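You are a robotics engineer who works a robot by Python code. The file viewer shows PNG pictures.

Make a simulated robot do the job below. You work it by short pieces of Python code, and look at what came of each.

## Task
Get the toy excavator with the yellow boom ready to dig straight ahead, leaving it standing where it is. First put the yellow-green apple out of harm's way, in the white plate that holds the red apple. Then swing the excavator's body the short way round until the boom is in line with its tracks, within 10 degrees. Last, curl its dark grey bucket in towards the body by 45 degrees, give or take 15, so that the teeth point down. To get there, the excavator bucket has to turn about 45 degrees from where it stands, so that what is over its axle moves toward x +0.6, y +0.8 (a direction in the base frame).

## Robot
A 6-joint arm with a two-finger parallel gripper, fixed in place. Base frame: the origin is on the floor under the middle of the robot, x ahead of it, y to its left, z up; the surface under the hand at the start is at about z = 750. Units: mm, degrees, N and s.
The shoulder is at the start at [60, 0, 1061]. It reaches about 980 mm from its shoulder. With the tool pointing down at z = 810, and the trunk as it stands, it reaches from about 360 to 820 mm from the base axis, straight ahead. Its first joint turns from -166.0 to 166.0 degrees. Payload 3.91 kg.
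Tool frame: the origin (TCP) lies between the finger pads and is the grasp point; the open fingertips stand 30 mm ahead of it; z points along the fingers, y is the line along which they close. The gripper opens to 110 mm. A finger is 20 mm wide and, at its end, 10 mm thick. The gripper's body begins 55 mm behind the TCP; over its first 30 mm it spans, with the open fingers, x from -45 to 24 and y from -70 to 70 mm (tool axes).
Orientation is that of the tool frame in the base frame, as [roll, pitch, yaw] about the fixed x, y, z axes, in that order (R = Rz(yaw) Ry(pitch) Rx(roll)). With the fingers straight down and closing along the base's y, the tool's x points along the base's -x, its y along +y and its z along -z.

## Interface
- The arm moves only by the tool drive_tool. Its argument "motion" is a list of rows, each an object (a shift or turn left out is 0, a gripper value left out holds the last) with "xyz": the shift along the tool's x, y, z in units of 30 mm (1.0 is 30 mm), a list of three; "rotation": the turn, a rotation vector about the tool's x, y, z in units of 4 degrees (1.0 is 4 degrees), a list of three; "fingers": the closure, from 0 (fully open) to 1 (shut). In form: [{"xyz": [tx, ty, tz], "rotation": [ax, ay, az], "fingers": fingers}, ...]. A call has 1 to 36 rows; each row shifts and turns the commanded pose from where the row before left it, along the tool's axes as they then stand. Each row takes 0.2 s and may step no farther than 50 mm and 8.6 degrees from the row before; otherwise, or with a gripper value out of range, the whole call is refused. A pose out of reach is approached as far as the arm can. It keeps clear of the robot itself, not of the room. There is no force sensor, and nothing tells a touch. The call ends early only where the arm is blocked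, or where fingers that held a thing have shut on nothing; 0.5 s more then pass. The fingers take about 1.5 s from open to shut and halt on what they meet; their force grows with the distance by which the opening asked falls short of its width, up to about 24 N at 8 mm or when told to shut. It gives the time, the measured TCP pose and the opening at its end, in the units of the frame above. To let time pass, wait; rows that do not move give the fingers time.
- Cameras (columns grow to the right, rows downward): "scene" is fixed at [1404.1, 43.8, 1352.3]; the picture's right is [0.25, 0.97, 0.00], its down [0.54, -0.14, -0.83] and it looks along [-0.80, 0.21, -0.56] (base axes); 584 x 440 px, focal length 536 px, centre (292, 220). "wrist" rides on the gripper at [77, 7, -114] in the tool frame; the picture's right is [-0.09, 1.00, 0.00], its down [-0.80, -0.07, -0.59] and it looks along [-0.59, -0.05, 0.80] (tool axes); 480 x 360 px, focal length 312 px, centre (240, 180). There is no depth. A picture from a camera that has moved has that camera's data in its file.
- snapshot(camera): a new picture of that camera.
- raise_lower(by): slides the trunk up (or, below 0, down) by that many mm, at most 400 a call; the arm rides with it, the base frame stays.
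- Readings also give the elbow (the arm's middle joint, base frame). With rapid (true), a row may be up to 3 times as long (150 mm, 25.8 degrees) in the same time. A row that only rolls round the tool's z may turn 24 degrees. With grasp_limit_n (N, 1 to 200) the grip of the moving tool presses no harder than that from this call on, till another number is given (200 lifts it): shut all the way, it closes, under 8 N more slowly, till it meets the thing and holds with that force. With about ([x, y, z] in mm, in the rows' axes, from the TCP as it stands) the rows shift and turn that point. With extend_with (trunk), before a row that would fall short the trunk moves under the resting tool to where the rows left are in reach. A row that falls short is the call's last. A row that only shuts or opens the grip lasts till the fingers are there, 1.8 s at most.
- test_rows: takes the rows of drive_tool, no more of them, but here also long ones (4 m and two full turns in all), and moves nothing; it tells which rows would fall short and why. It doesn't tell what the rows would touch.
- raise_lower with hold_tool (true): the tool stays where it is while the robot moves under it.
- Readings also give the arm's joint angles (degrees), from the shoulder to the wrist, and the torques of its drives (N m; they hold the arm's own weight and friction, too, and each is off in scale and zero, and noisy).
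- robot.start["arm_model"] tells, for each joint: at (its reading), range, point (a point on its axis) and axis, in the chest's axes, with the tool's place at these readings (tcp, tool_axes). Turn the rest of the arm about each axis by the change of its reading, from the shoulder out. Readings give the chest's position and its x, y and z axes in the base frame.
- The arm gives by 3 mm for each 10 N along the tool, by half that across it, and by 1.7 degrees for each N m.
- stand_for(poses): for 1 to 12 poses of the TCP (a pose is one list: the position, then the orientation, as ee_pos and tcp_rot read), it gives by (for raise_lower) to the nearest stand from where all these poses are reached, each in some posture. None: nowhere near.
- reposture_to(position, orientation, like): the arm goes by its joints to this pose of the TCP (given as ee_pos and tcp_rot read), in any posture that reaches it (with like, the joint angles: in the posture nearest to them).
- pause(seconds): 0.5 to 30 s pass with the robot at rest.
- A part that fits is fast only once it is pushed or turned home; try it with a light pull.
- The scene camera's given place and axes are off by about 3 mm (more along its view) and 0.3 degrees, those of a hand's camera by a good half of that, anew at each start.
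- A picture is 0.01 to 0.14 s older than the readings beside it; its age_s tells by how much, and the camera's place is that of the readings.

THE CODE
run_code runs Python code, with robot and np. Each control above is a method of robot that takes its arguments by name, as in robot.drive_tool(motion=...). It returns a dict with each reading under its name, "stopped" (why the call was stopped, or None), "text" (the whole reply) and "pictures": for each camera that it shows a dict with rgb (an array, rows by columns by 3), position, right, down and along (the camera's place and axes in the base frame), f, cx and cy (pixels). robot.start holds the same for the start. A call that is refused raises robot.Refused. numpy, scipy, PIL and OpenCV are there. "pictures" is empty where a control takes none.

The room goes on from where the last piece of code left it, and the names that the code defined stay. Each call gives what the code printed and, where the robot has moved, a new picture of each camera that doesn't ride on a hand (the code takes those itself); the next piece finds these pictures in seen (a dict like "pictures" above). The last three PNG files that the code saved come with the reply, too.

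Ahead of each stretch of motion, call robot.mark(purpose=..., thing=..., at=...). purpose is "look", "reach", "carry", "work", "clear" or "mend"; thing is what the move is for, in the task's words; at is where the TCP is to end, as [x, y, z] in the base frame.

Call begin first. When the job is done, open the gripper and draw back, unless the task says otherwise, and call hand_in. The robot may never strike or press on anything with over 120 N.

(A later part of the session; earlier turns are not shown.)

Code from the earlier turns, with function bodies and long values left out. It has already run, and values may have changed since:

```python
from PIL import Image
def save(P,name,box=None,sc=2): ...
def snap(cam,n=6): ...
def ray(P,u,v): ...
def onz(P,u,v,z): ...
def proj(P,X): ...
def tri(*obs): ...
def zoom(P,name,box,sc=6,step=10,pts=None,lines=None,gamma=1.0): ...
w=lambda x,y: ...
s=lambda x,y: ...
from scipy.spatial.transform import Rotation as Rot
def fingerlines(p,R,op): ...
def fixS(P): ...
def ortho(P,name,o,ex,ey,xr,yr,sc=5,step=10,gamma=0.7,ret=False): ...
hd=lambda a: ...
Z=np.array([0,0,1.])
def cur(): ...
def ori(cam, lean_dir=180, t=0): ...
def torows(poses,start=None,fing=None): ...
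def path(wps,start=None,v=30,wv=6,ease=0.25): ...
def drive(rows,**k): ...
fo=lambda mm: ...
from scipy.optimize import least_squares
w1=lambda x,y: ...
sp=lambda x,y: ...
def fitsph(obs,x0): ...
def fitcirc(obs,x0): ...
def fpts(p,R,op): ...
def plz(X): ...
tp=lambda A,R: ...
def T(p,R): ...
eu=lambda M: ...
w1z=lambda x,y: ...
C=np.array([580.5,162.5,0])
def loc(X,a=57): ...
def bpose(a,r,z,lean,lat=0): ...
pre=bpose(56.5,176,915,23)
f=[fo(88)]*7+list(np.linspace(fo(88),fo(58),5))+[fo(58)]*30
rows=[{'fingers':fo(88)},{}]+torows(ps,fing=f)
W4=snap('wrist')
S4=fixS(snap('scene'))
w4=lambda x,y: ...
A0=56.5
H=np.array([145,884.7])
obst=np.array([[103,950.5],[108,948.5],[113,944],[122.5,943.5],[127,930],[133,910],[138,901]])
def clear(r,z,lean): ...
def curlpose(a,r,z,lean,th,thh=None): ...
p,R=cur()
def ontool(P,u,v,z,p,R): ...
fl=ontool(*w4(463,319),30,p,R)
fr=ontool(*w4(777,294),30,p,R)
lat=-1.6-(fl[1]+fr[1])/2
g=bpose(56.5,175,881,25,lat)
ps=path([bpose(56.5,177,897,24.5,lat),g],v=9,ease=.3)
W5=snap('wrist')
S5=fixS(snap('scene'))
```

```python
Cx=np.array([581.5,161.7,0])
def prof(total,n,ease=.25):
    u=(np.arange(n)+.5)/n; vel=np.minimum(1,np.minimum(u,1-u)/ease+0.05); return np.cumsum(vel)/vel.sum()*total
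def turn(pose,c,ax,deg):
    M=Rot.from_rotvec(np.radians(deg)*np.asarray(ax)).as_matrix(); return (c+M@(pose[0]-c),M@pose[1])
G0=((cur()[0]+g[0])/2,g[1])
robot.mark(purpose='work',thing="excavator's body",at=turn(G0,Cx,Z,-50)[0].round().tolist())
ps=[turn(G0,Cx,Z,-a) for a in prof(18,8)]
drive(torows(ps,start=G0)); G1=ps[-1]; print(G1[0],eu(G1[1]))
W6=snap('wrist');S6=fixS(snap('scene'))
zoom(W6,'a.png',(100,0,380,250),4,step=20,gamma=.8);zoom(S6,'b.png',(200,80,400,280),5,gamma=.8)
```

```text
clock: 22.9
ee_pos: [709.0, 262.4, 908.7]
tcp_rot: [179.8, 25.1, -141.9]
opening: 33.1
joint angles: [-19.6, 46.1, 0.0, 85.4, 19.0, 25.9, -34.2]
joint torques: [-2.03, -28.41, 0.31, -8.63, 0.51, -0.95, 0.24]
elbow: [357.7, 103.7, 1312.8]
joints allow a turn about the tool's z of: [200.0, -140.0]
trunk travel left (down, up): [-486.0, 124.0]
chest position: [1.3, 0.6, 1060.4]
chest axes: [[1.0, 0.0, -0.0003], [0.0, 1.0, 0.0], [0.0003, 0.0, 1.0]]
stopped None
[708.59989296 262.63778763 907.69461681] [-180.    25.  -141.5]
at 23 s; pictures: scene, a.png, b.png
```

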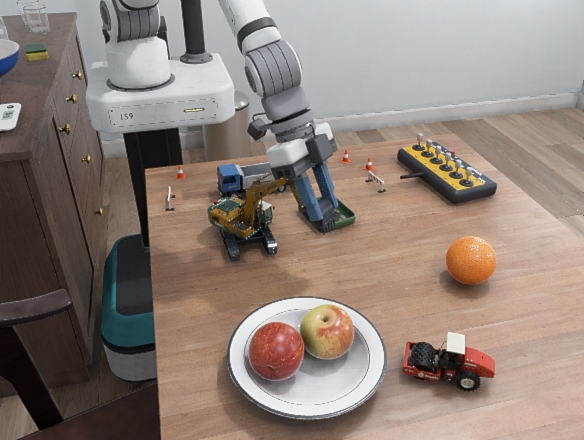

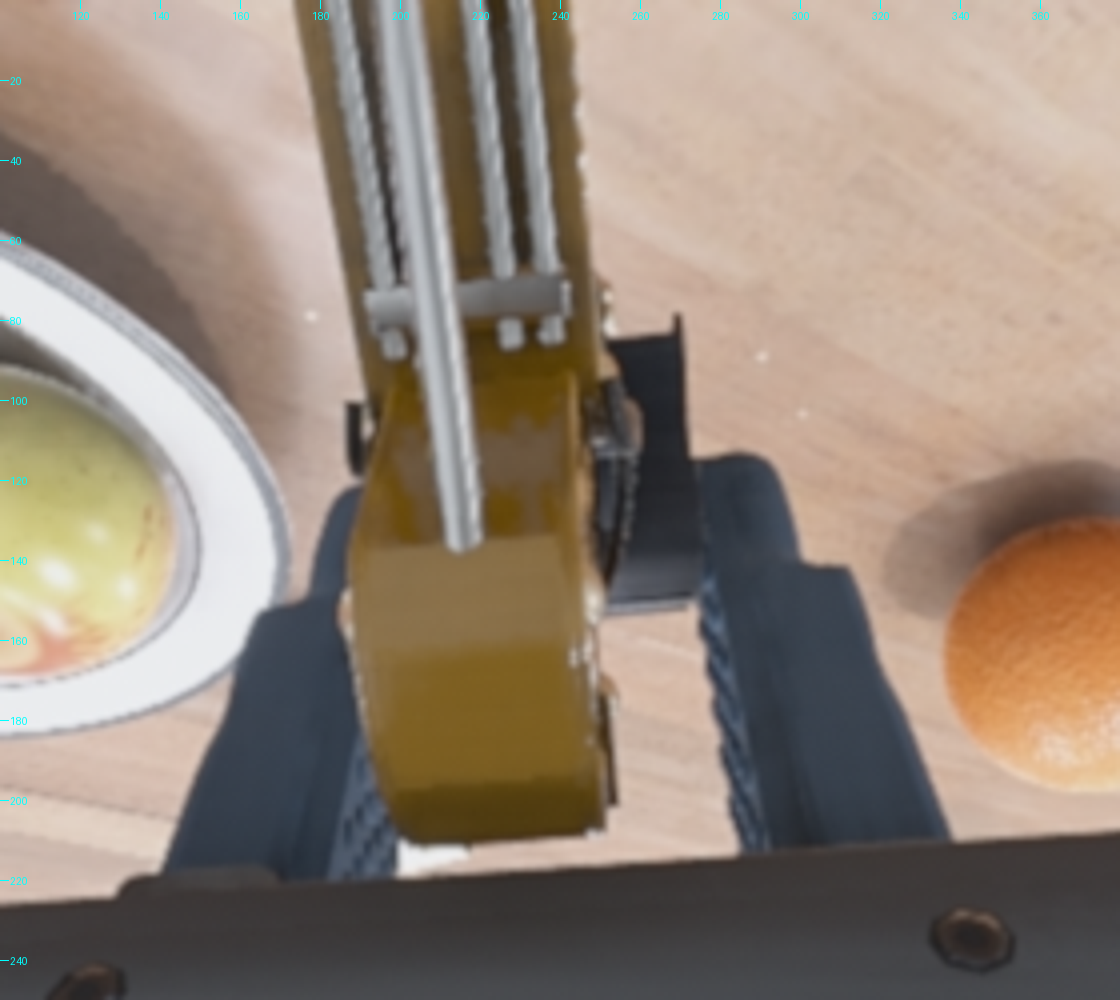

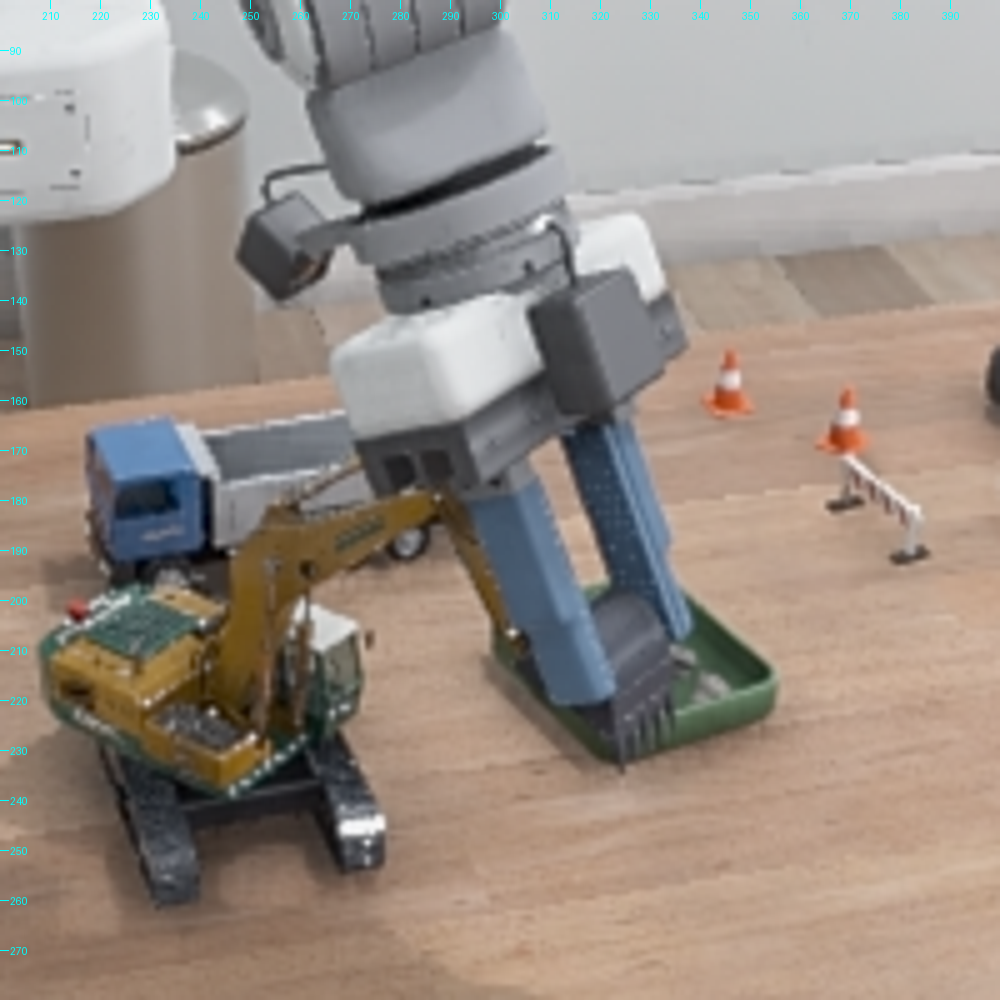

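```python
def side(ims,name):
    W=sum(i.width for i in ims); o=Image.new('RGB',(W,ims[0].height)); x=0
    for i in ims: o.paste(i,(x,0)); x+=i.width
    o.save(name)
def trk(P,z=768): return ortho(P,None,[0,0,z],[0,1,0],[-1,0,0],(100,230),(-690,-540),sc=5,gamma=.5,ret=True)
side([trk(S4),trk(S6)],'a.png')
zoom(S4,'b.png',(205,210,295,270),12,gamma=.5);zoom(S6,'c.png',(205,210,295,270),12,gamma=.5)
```

```text
at 23 s; pictures: a.png, b.png, c.png
```

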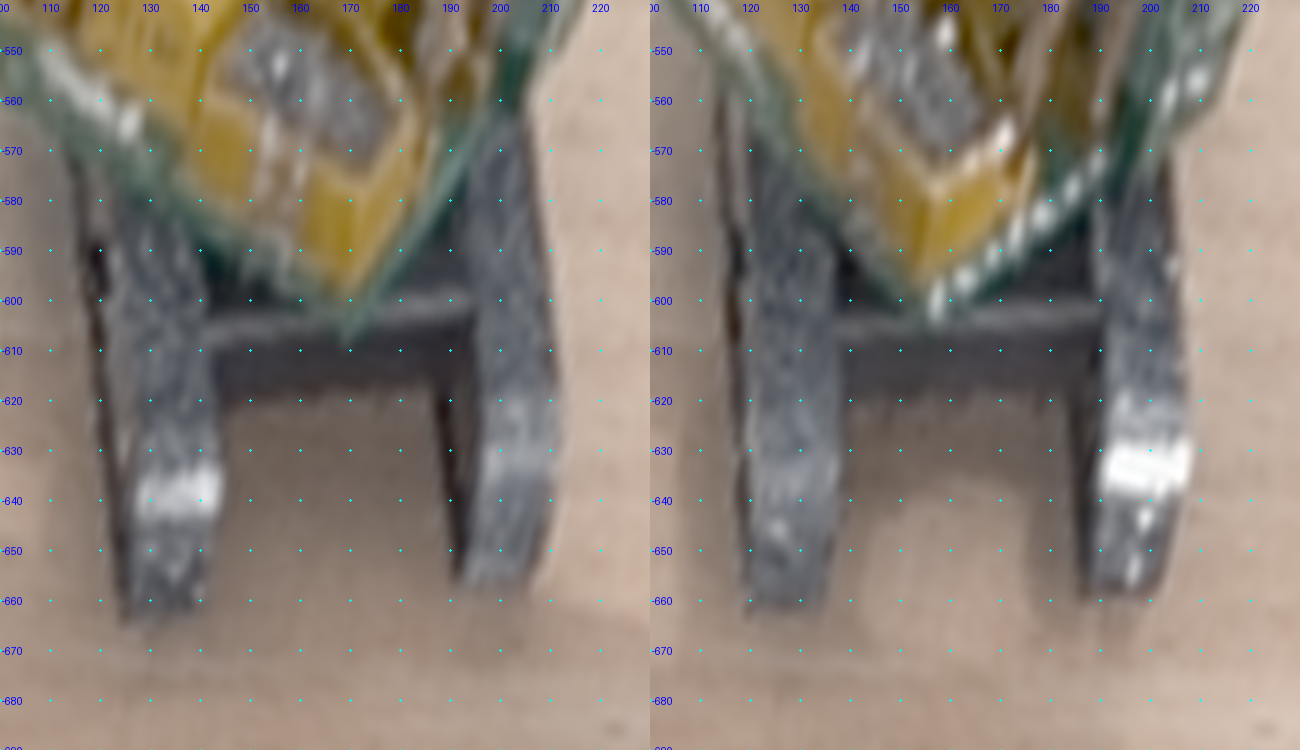

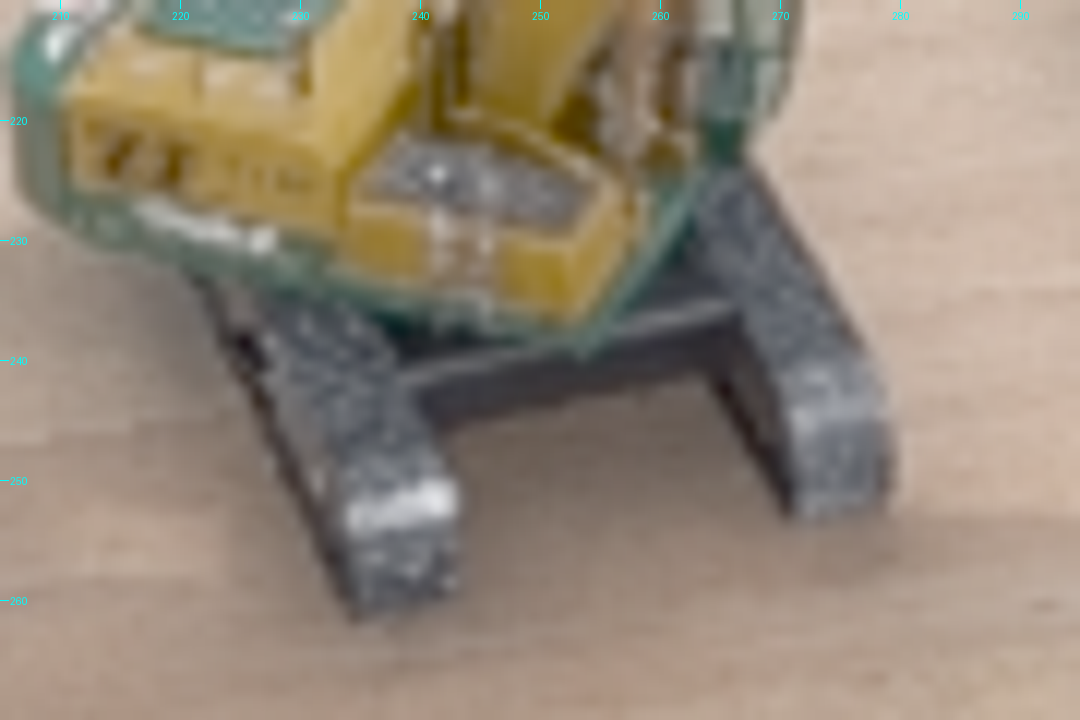

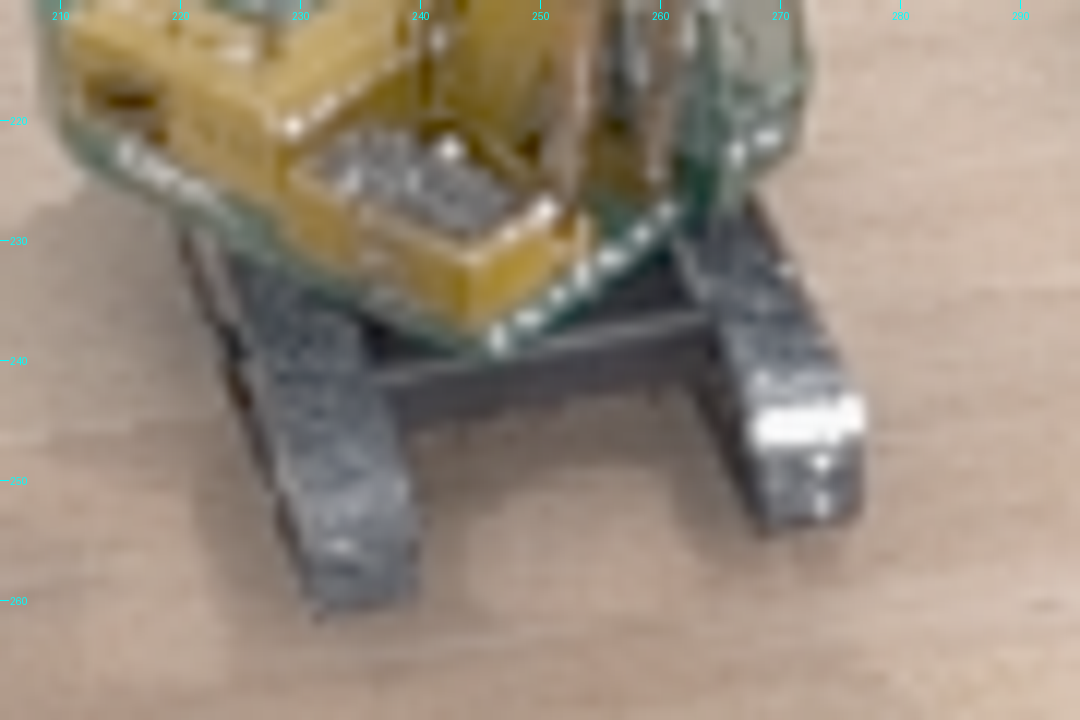

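```python
Cx=np.array([581.5,160,0])
robot.mark(purpose='work',thing="excavator's body",at=turn(G1,Cx,Z,-36)[0].round().tolist())
ps=[turn(G1,Cx,Z,-a) for a in prof(18,9)]
drive([{'fingers':fo(38)}]+torows(ps,start=G1)); G2=ps[-1]; print(G2[0],eu(G2[1]))
W7=snap('wrist');S7=fixS(snap('scene'))
zoom(W7,'a.png',(100,0,380,250),4,step=20,gamma=.8);side([trk(S6),trk(S7)],'b.png')
```

```text
clock: 25.8
ee_pos: [735.2, 216.9, 908.1]
tcp_rot: [179.8, 24.8, -159.7]
opening: 39.1
joint angles: [-17.5, 46.8, 0.0, 84.1, 3.3, 24.3, -5.6]
joint torques: [-1.54, -27.45, 0.62, -8.18, 0.32, -0.68, 0.12]
elbow: [365.3, 94.9, 1306.0]
joints allow a turn about the tool's z of: [170.0, -160.0]
trunk travel left (down, up): [-486.0, 124.0]
chest position: [1.2, 0.5, 1060.4]
chest axes: [[1.0, 0.0, -0.0002], [0.0, 1.0, 0.0], [0.0002, 0.0, 1.0]]
stopped None
[734.09600206 218.33830983 907.69461681] [-180.    25.  -159.5]
at 26 s; pictures: scene, a.png, b.png
```

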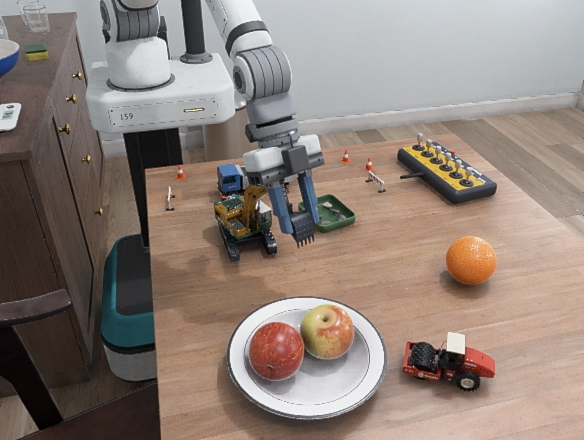

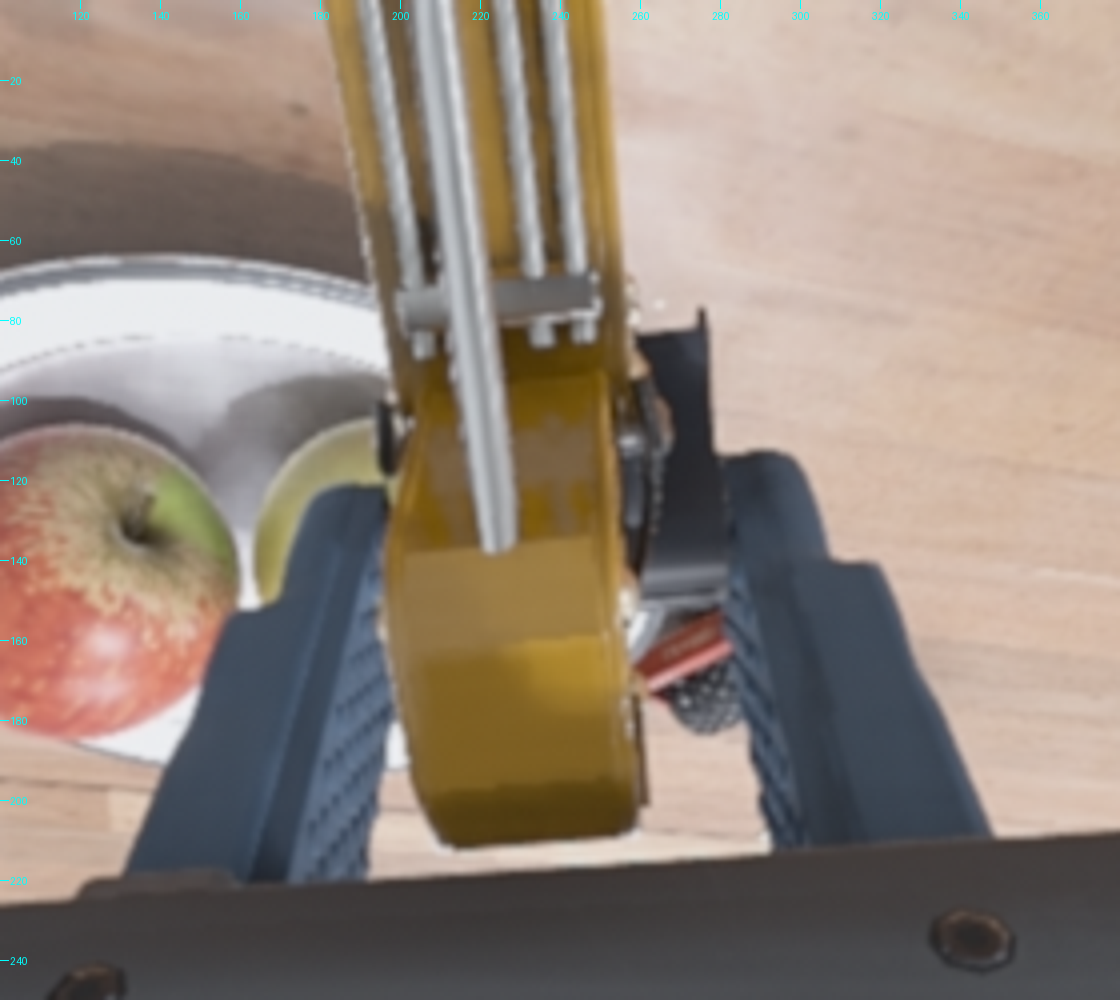

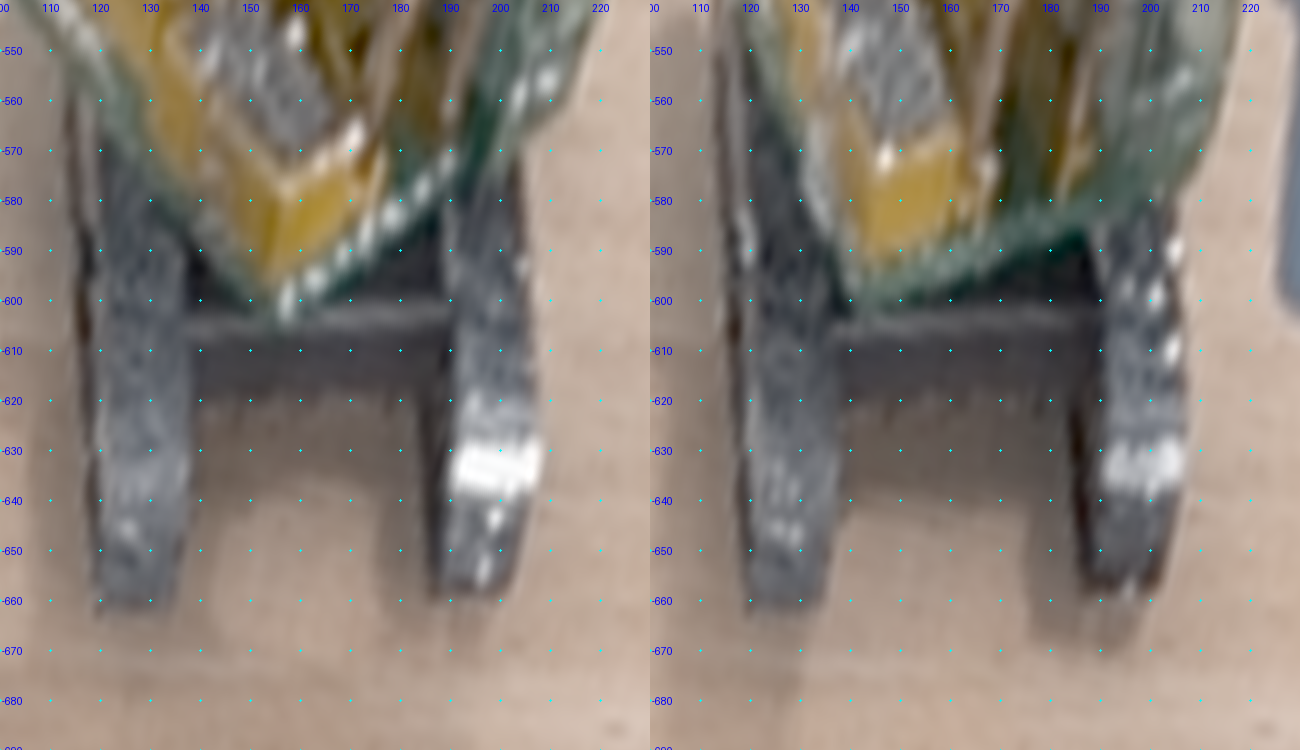

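```python
ps=[turn(G2,Cx,Z,-a) for a in prof(17.2,8)]; G3=ps[-1]
robot.mark(purpose='work',thing="excavator's body",at=G3[0].round().tolist())
drive(torows(ps,start=G2)); print(G3[0],eu(G3[1]))
W8=snap('wrist');S8=fixS(snap('scene'))
zoom(W8,'a.png',(100,0,380,250),4,step=20,gamma=.8);side([trk(S7),trk(S8)],'b.png')
def sw(X):
    for c,a in (([581.5,161.7,0],-18),(Cx,-35.2)): X=turn((X,np.eye(3)),np.array(c),Z,a)[0]
    return X
Hw=sw(C+145*hd(56.5)-1.5*hd(146.5)+884.7*Z)
teeth=[sw(np.array([695.3,307.5,851.7])),sw(np.array([669.3,324.2,852.7]))]
print(Hw,teeth)
zoom(S8,'c.png',(200,160,320,280),9,gamma=.6,pts=[t+3*hd(93) for t in teeth]+[Hw+3*hd(93)-9*hd(93)])
```

```text
clock: 27.7
ee_pos: [743.5, 170.3, 909.6]
tcp_rot: [179.8, 25.0, -176.8]
opening: 39.1
joint angles: [-15.4, 46.4, 0.0, 84.6, -11.9, 24.9, 22.1]
joint torques: [-1.44, -27.26, 0.48, -7.68, 0.14, -0.74, 0.21]
elbow: [363.2, 84.6, 1306.6]
joints allow a turn about the tool's z of: [150.0, -190.0]
trunk travel left (down, up): [-486.0, 124.0]
chest position: [1.2, 0.5, 1060.4]
chest axes: [[1.0, 0.0, -0.0002], [0.0, 1.0, 0.0], [0.0002, 0.0, 1.0]]
stopped None
[744.52276676 170.60545885 907.69461681] [-180.    25.  -176.7]
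[727.36740589 169.51836776 884.7       ] [array([767.39545433, 157.60355698, 851.7       ]), array([765.19305467, 188.42626672, 852.7       ])]
at 28 s; pictures: scene, a.png, b.png, c.png
```

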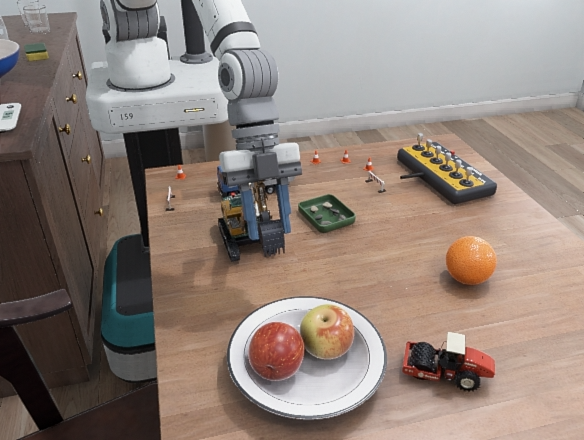

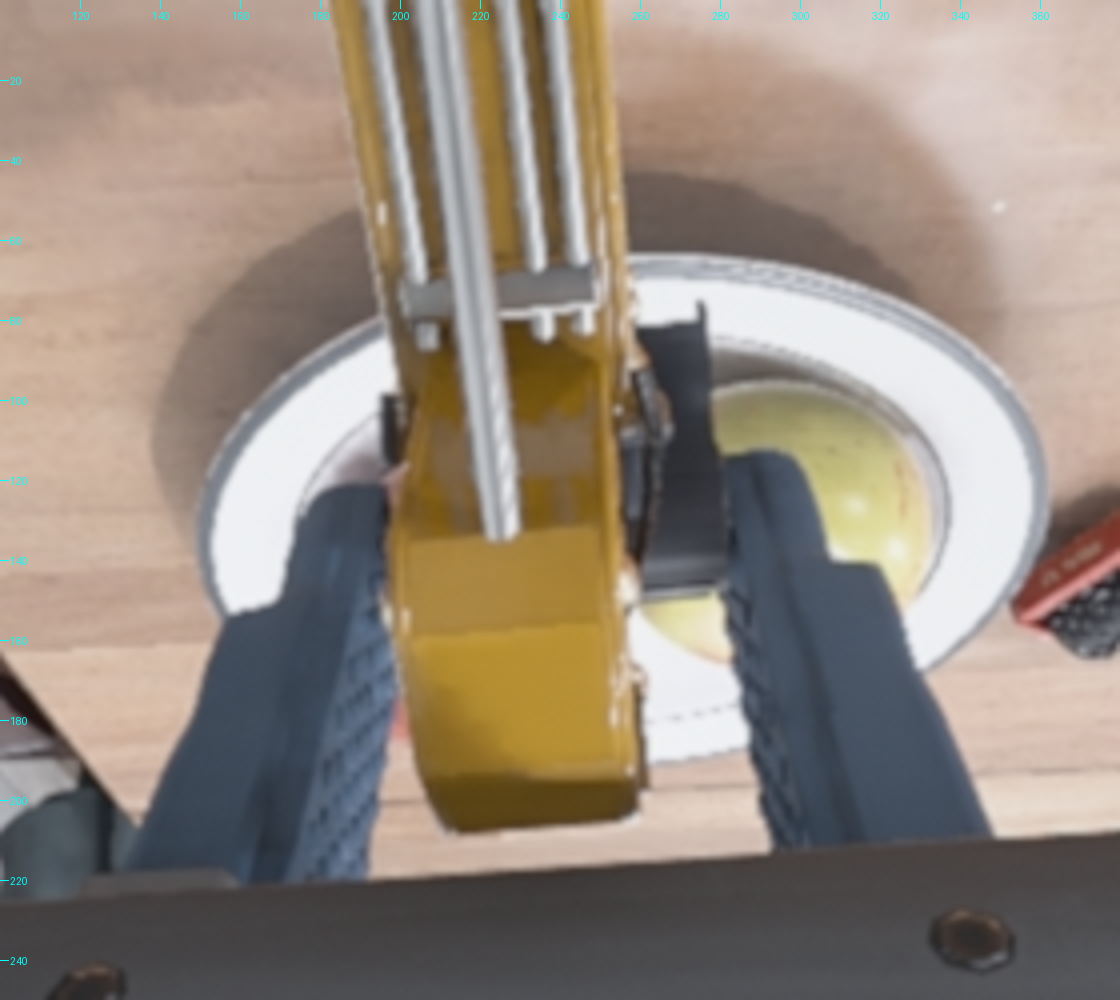

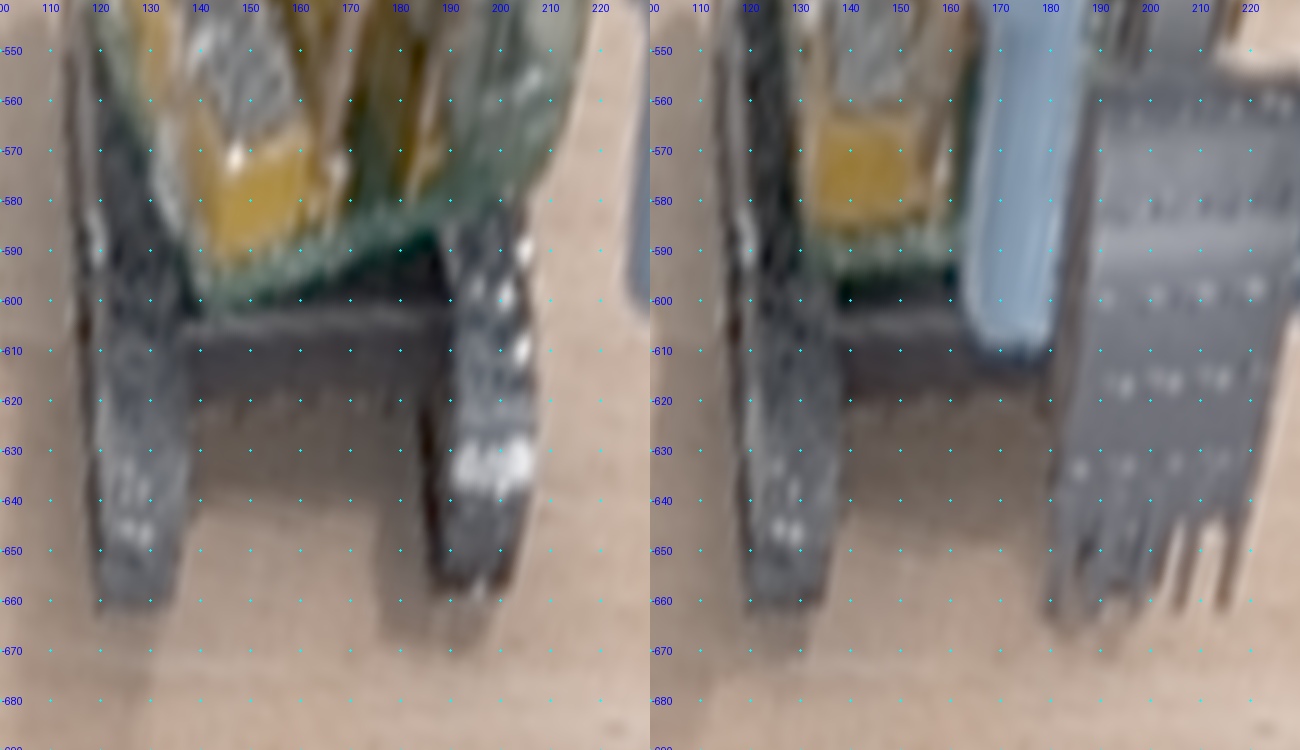

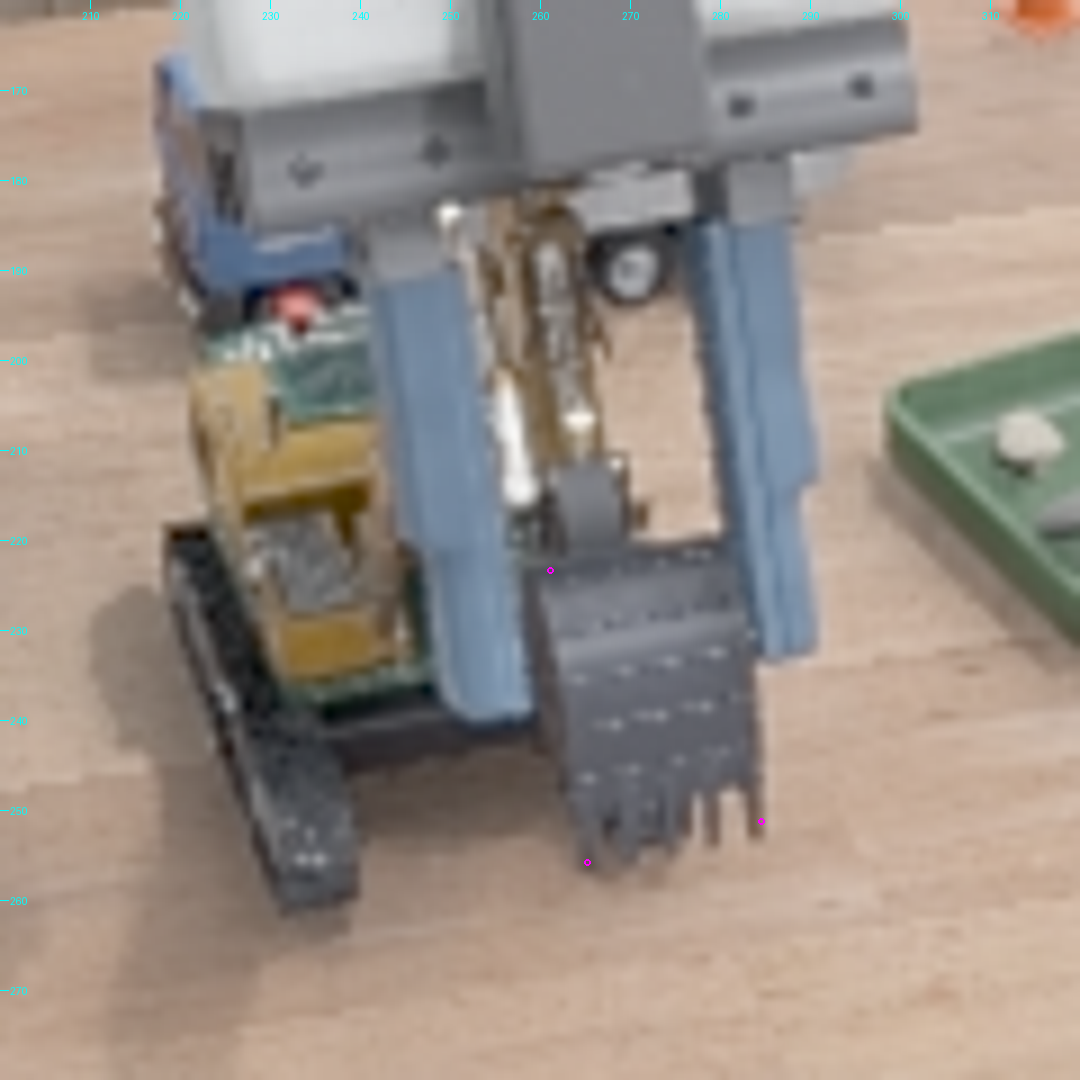

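```python
p,R=cur(); G4=((p+G3[0])/2+[0,0,.6],G3[1])
G5=(G4[0]+[0,1.5,-1.5],G4[1]); ax=hd(93.3)
for th in (40,41,42,43):
    e=turn(G5,Hw,ax,th); print(th,np.linalg.norm(e[0]-205*e[1][:,2]-[61.1,0.5,1060.6]))
TH=42
ps=[turn(G5,Hw,ax,a) for a in prof(TH,17,.28)]
rows=torows([G5],start=G4)+[{'fingers':1.0}]+torows(ps,start=G5)
print(robot.test_rows(motion=rows)['text'])
robot.mark(purpose='work',thing='dark grey bucket',at=ps[-1][0].round().tolist())
drive(rows,grasp_limit_n=6); G6=ps[-1]; print(G6[0],eu(G6[1]))
W9=snap('wrist');S9=fixS(snap('scene'))
teeth0=[t+3*hd(93)-2*Z for t in teeth]
zoom(W9,'a.png',(0,0,480,250),2.6,step=20,gamma=.7)
zoom(S9,'c.png',(200,160,320,280),9,gamma=.6,pts=[turn((t-1.5*ax,np.eye(3)),Hw,ax,42)[0] for t in teeth0])
```

```text
40 767.5673539889501
41 771.0229352803974
42 774.4548046275485
43 777.862237381376
every row is in reach
clock: 32.7
ee_pos: [754.0, 172.3, 889.6]
tcp_rot: [179.8, -16.8, -176.5]
opening: 33.0
joint angles: [-13.1, 81.6, 0.0, 12.5, 2.9, 102.5, 9.8]
joint torques: [-2.39, -33.85, 0.47, -8.79, 0.6, 0.32, 0.2]
elbow: [448.9, 90.3, 1071.9]
joints allow a turn about the tool's z of: [0.0, 0.0]
trunk travel left (down, up): [-486.0, 124.0]
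chest position: [0.7, 0.4, 1052.6]
chest axes: [[1.0, 0.0, -0.0004], [0.0, 1.0, 0.0], [0.0004, 0.0, 1.0]]
stopped None
[755.1106113  172.59270688 890.61519402] [-180.   -17.  -176.7]
at 33 s; pictures: scene, a.png, c.png
```

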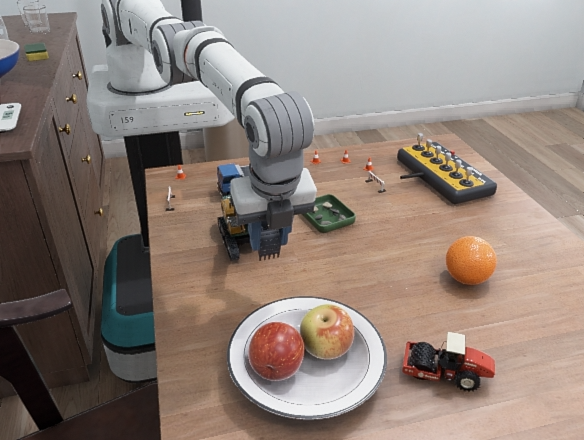

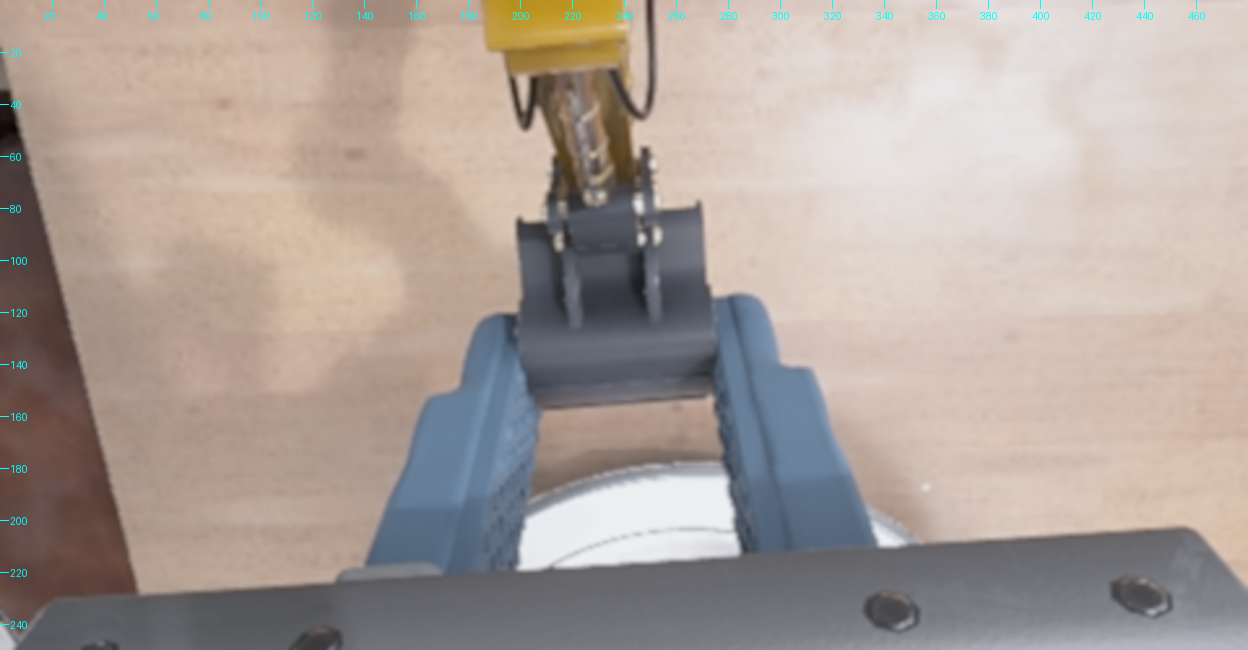

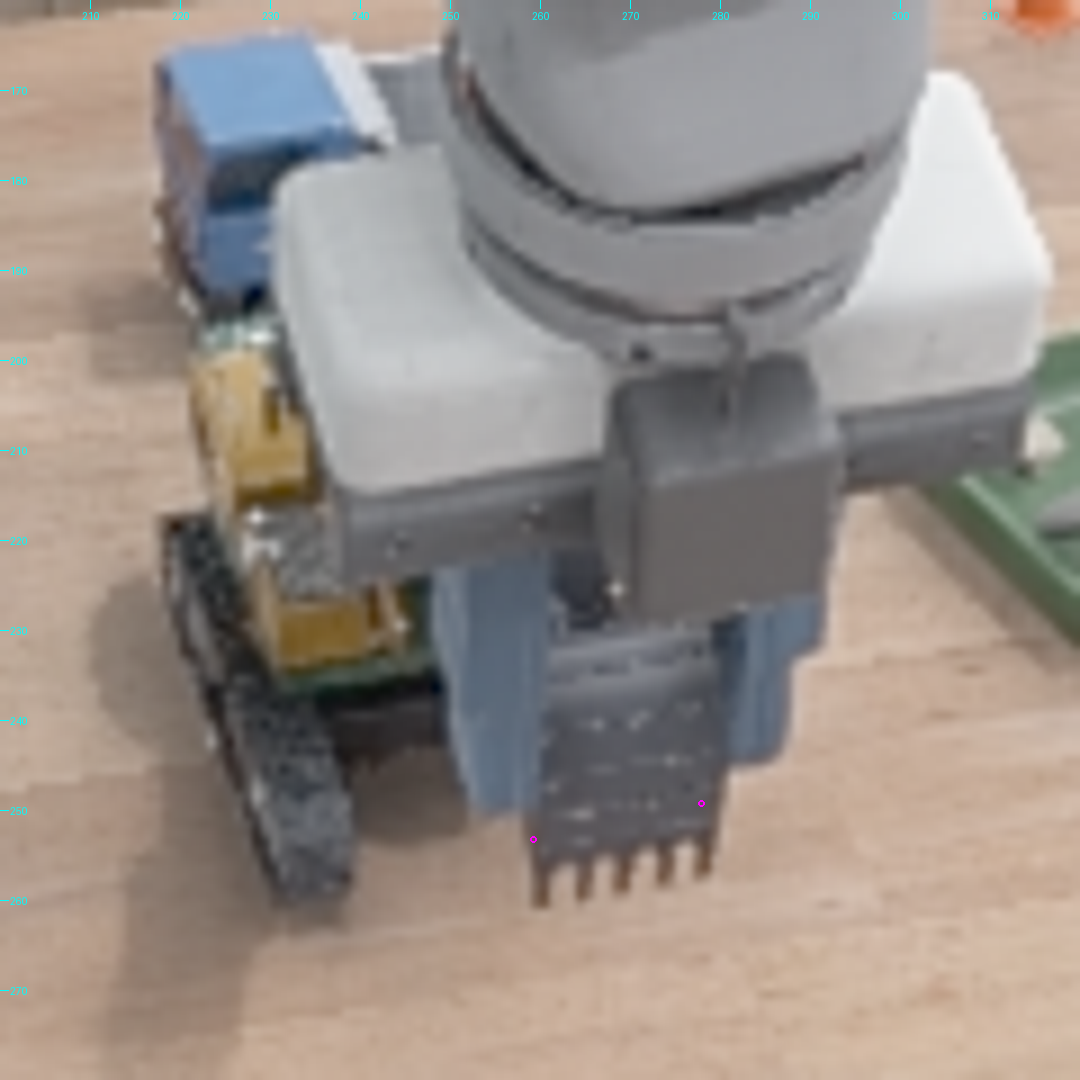

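```python
def bw(r,z,lat=0): return sw(C+r*hd(56.5)+(lat-1.5)*hd(146.5)+z*Z)+1.5*ax
pts=[bw(122,943,-6),bw(122,943,6),bw(145,884.7,-9),bw(145,884.7,9),bw(136.5,897.7,-9),bw(136.5,897.7,9),bw(136.6,884.6,9),bw(136.6,884.6,-9)]
zoom(W9,'a.png',(160,0,320,180),6,gamma=.55,pts=pts)
zoom(S9,'b.png',(240,210,300,270),16,gamma=.7,lines=fingerlines(*cur(),33))
zoom(S8,'c.png',(240,210,300,270),16,gamma=.7,pts=pts)
```

```text
at 33 s; pictures: a.png, b.png, c.png
```

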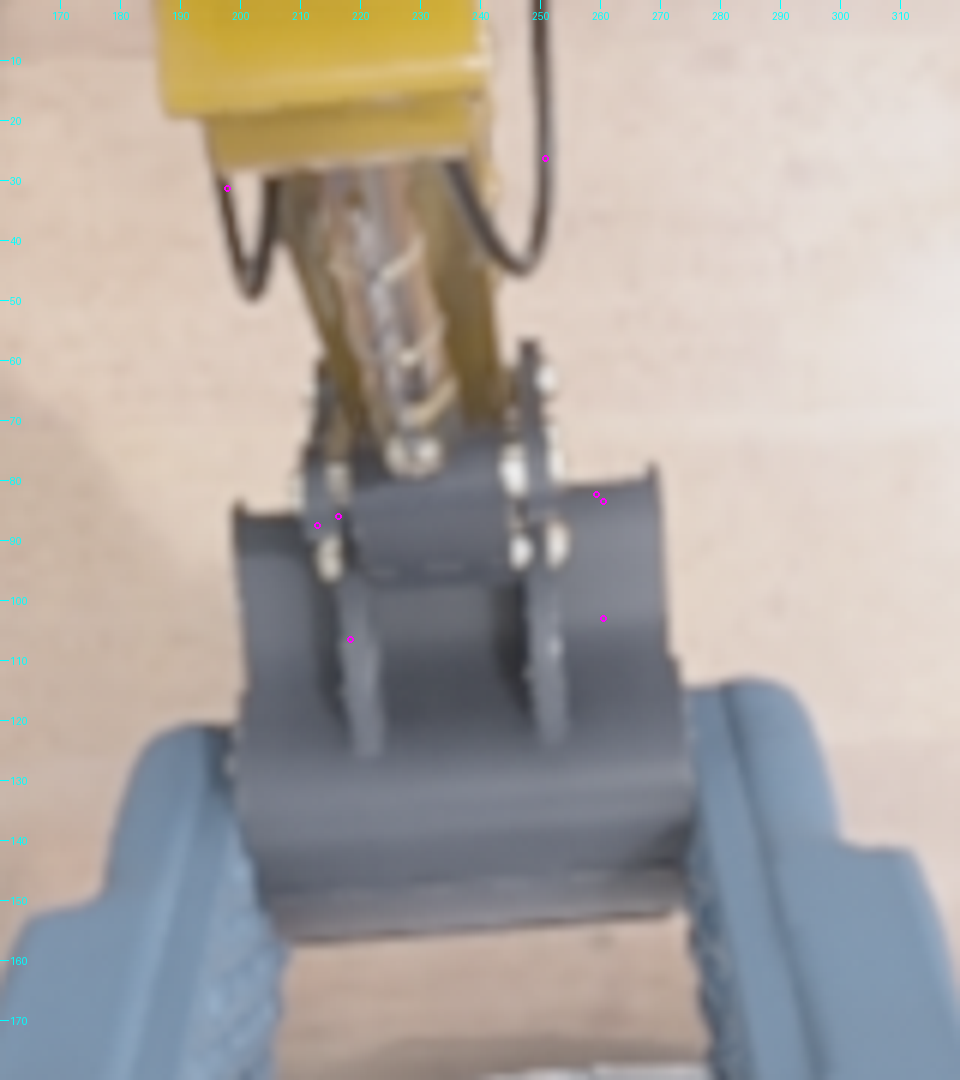

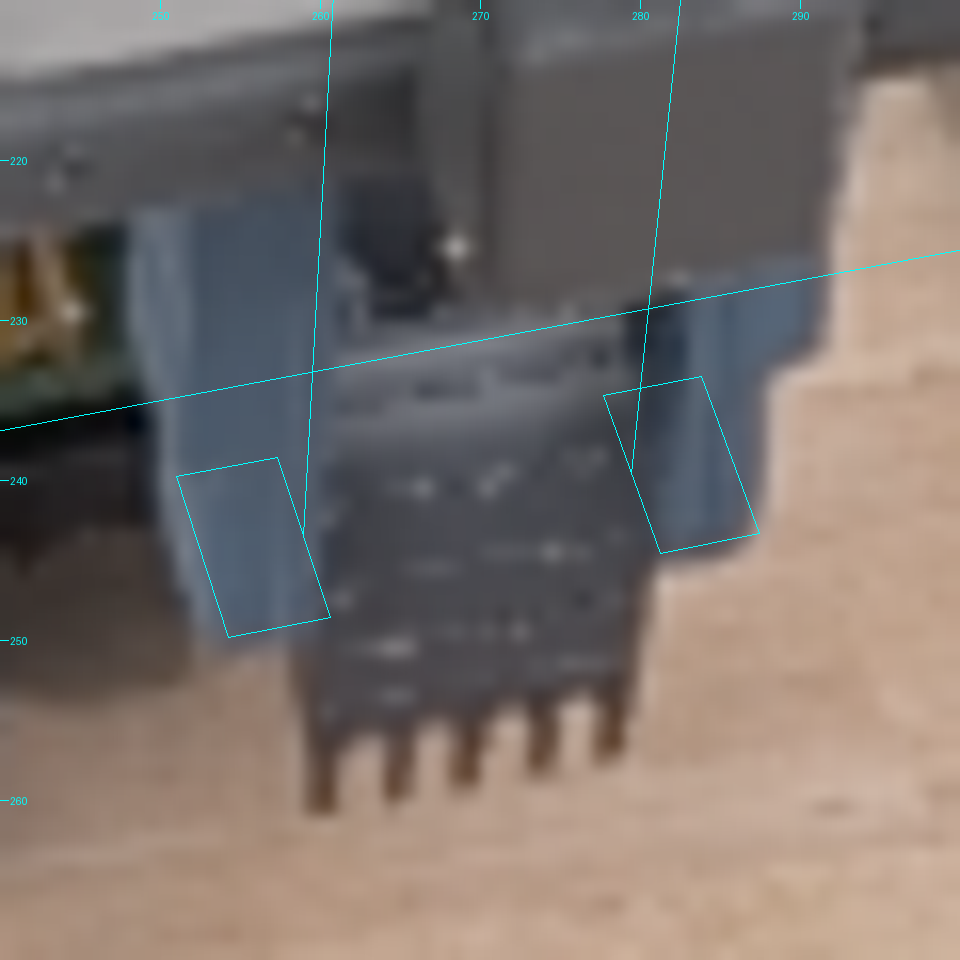

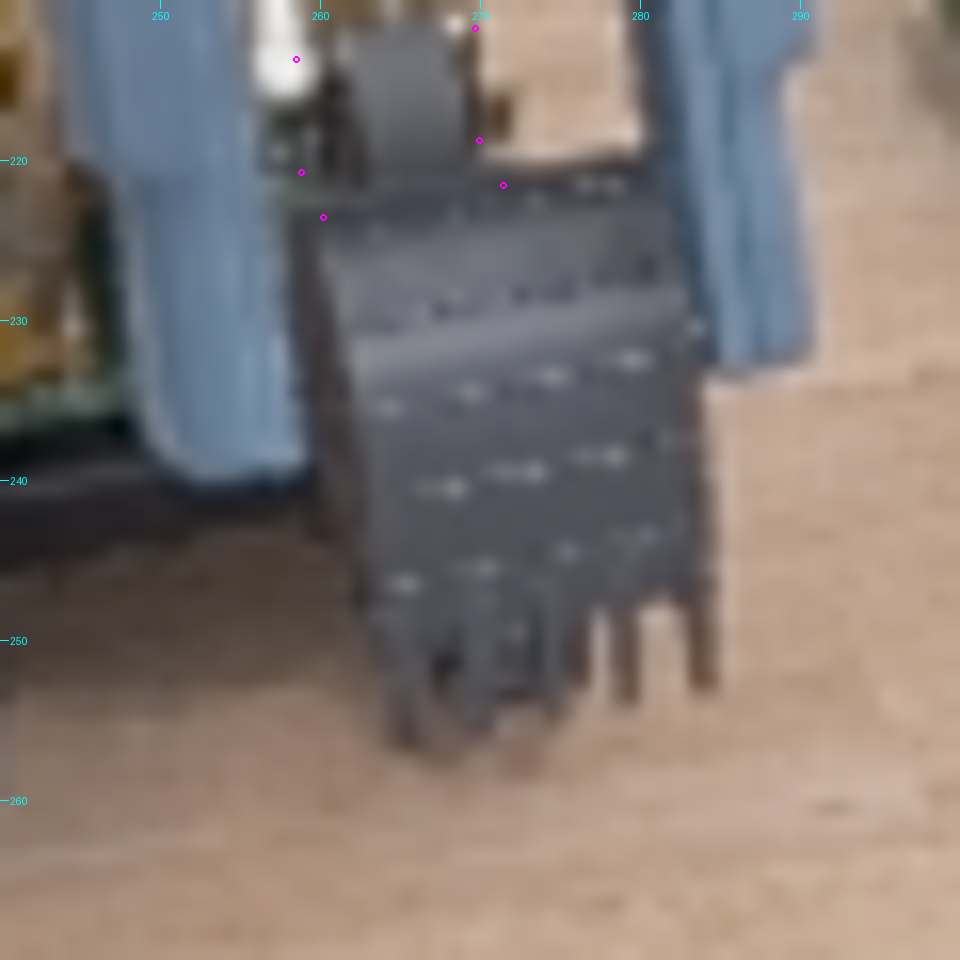

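```python
O=bw(0,0,0); er=hd(3.3)
def r2(P,u,v):
    o,d=ray(P,u,v); o2=np.array([(o-O)@er,o[2]]); d2=np.array([d@er,d[2]]); return o2,d2/np.linalg.norm(d2)
def r2o(P,u,v):
    o,d=ray(P,u,v); e=hd(56.5); o2=np.array([(o-C)@e,o[2]]); d2=np.array([d@e,d[2]]); return o2,d2/np.linalg.norm(d2)
cr=lambda a,b:a[...,0]*b[...,1]-a[...,1]*b[...,0]
dist=lambda L,X:cr(L[1],np.asarray(X)-L[0])
prof2=np.array([[156,893],[162,894.5],[170,892],[177,887],[181,879],[182,870],[183,859],[183.7,846]])
pp=np.concatenate([np.linspace(a,b,30) for a,b in zip(prof2,prof2[1:])])
riv=[pp[30:][np.argmin(abs(dist(r2(S8,272,v),pp[30:])))] for v in (222.5,228.5,233.8,239.6,245,255.2)]
print(np.round(riv,1))
def tri2(Ls):
    A=np.array([[-L[1][1],L[1][0]] for L in Ls]); b=np.array([cr(L[1],L[0]) for L in Ls]); x=np.linalg.lstsq(A,b,rcond=None)[0]; return x,(A@x-b).round(1)
K,e=tri2([r2o(W5,269.6,79),r2o(W4,666/2.6,82/2.6),r2(W8,275.2,75),r2o(*w1z(180,780)),r2o(*w(952,763))]); print('K',K,e)
E,e=tri2([r2o(W5,264,85),r2o(W4,650/2.6,92/2.6),r2(W8,269,81),r2o(*w1z(215,788))]); print('E',E,e)
def mv(X,x,piv=H):
    t=np.radians(-x[2]); M=np.array([[np.cos(t),-np.sin(t)],[np.sin(t),np.cos(t)]]); return (np.asarray(X)-piv)@M.T+piv+x[:2]
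def res(x):
    r=[dist(r2(S9,270,v),mv(q,x)) for v,q in zip((234,240.3,245,249.6,252.7,259.3),riv)]
    r+=[dist(r2(W9,268.8,77.5),mv(K,x)),dist(r2(W9,262,80.5),mv(E,x)),dist(r2(W9,240,155),mv(pp,x)).max(),dist(r2(W9,253,91),mv(H,x))]
    return r
f=least_squares(res,[0,0,25]); print(f.x,f.fun.round(1))
for n,L,X in [('mount',r2(W9,218,27.5),[122,943]),('idler',r2(W9,251,63),[136.6,884.6]),('cyl',r2(W9,252,78),[136.5,897.7]),('hinge',r2(W9,253,91),H)]: print(n,dist(L,X).round(1),L[1].round(2))
```

```text
[[162.  894.5]
 [171.7 890.8]
 [177.8 885.3]
 [181.2 877.1]
 [182.2 868.1]
 [183.5 849.6]]
K [142.06265599 877.21446721] [ 0.2 -0.1  0.6 -0.3 -0.4]
E [140.50888147 881.79567667] [ 0.1 -0.3  0.4 -0.2]
[ -3.39668739 -11.63865303  24.15511148] [-1.2 -0.5  0.4  0.3  0.6  0.1  0.4 -0.1 -1.2  1. ]
mount 0.4 [-0.12 -0.99]
idler 7.8 [-0.01 -1.  ]
cyl 2.3 [ 0.03 -1.  ]
hinge 5.2 [ 0.07 -1.  ]
at 33 s; pictures: none, as the robot has not moved
```

```python
tip=G6[0]+30*G6[1][:,2]
G7=turn(G6,tip,ax,-20)
robot.mark(purpose='mend',thing='dark grey bucket',at=G7[0].round().tolist())
drive([{'fingers':fo(46)}])
W10=snap('wrist');S10=fixS(snap('scene'))
ps=[turn(G6,tip,ax,-a) for a in prof(20,8,.3)]
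drive(torows(ps,start=G6)); print(G7[0],eu(G7[1]))
W11=snap('wrist');S11=fixS(snap('scene'))
zoom(W10,'a.png',(160,0,320,180),6,gamma=.55,pts=pts)
zoom(W11,'b.png',(160,0,320,180),6,gamma=.55,pts=pts)
zoom(S11,'c.png',(200,160,320,280),9,gamma=.6,pts=pts)
```

```text
clock: 33.7
ee_pos: [753.4, 171.9, 888.4]
tcp_rot: [179.9, -16.9, -176.7]
opening: 46.0
joint angles: [-13.1, 81.0, 0.0, 13.6, 3.0, 102.0, 10.0]
joint torques: [-1.36, -32.62, 0.41, -9.53, 0.42, 0.07, 0.14]
elbow: [447.8, 90.6, 1080.0]
joints allow a turn about the tool's z of: [0.0, 0.0]
trunk travel left (down, up): [-478.0, 132.0]
chest position: [0.6, 0.5, 1052.6]
chest axes: [[1.0, 0.0, -0.0003], [0.0, 1.0, 0.0], [0.0003, 0.0, 1.0]]
stopped None
clock: 35.7
ee_pos: [745.7, 169.4, 889.9]
tcp_rot: [-180.0, 3.0, -176.9]
opening: 46.0
joint angles: [-14.2, 56.3, 0.0, 62.8, -0.6, 57.8, 11.3]
joint torques: [-1.31, -29.74, 0.75, -8.41, 0.28, -0.39, 0.14]
elbow: [402.3, 88.4, 1242.2]
joints allow a turn about the tool's z of: [160.0, -180.0]
trunk travel left (down, up): [-478.0, 132.0]
chest position: [0.7, 0.5, 1052.7]
chest axes: [[1.0, 0.0, -0.0004], [0.0, 1.0, 0.0], [0.0004, 0.0, 1.0]]
stopped None
[744.78652913 171.99742405 891.88493739] [-180.     3.  -176.7]
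at 36 s; pictures: scene, a.png, b.png, c.png
```

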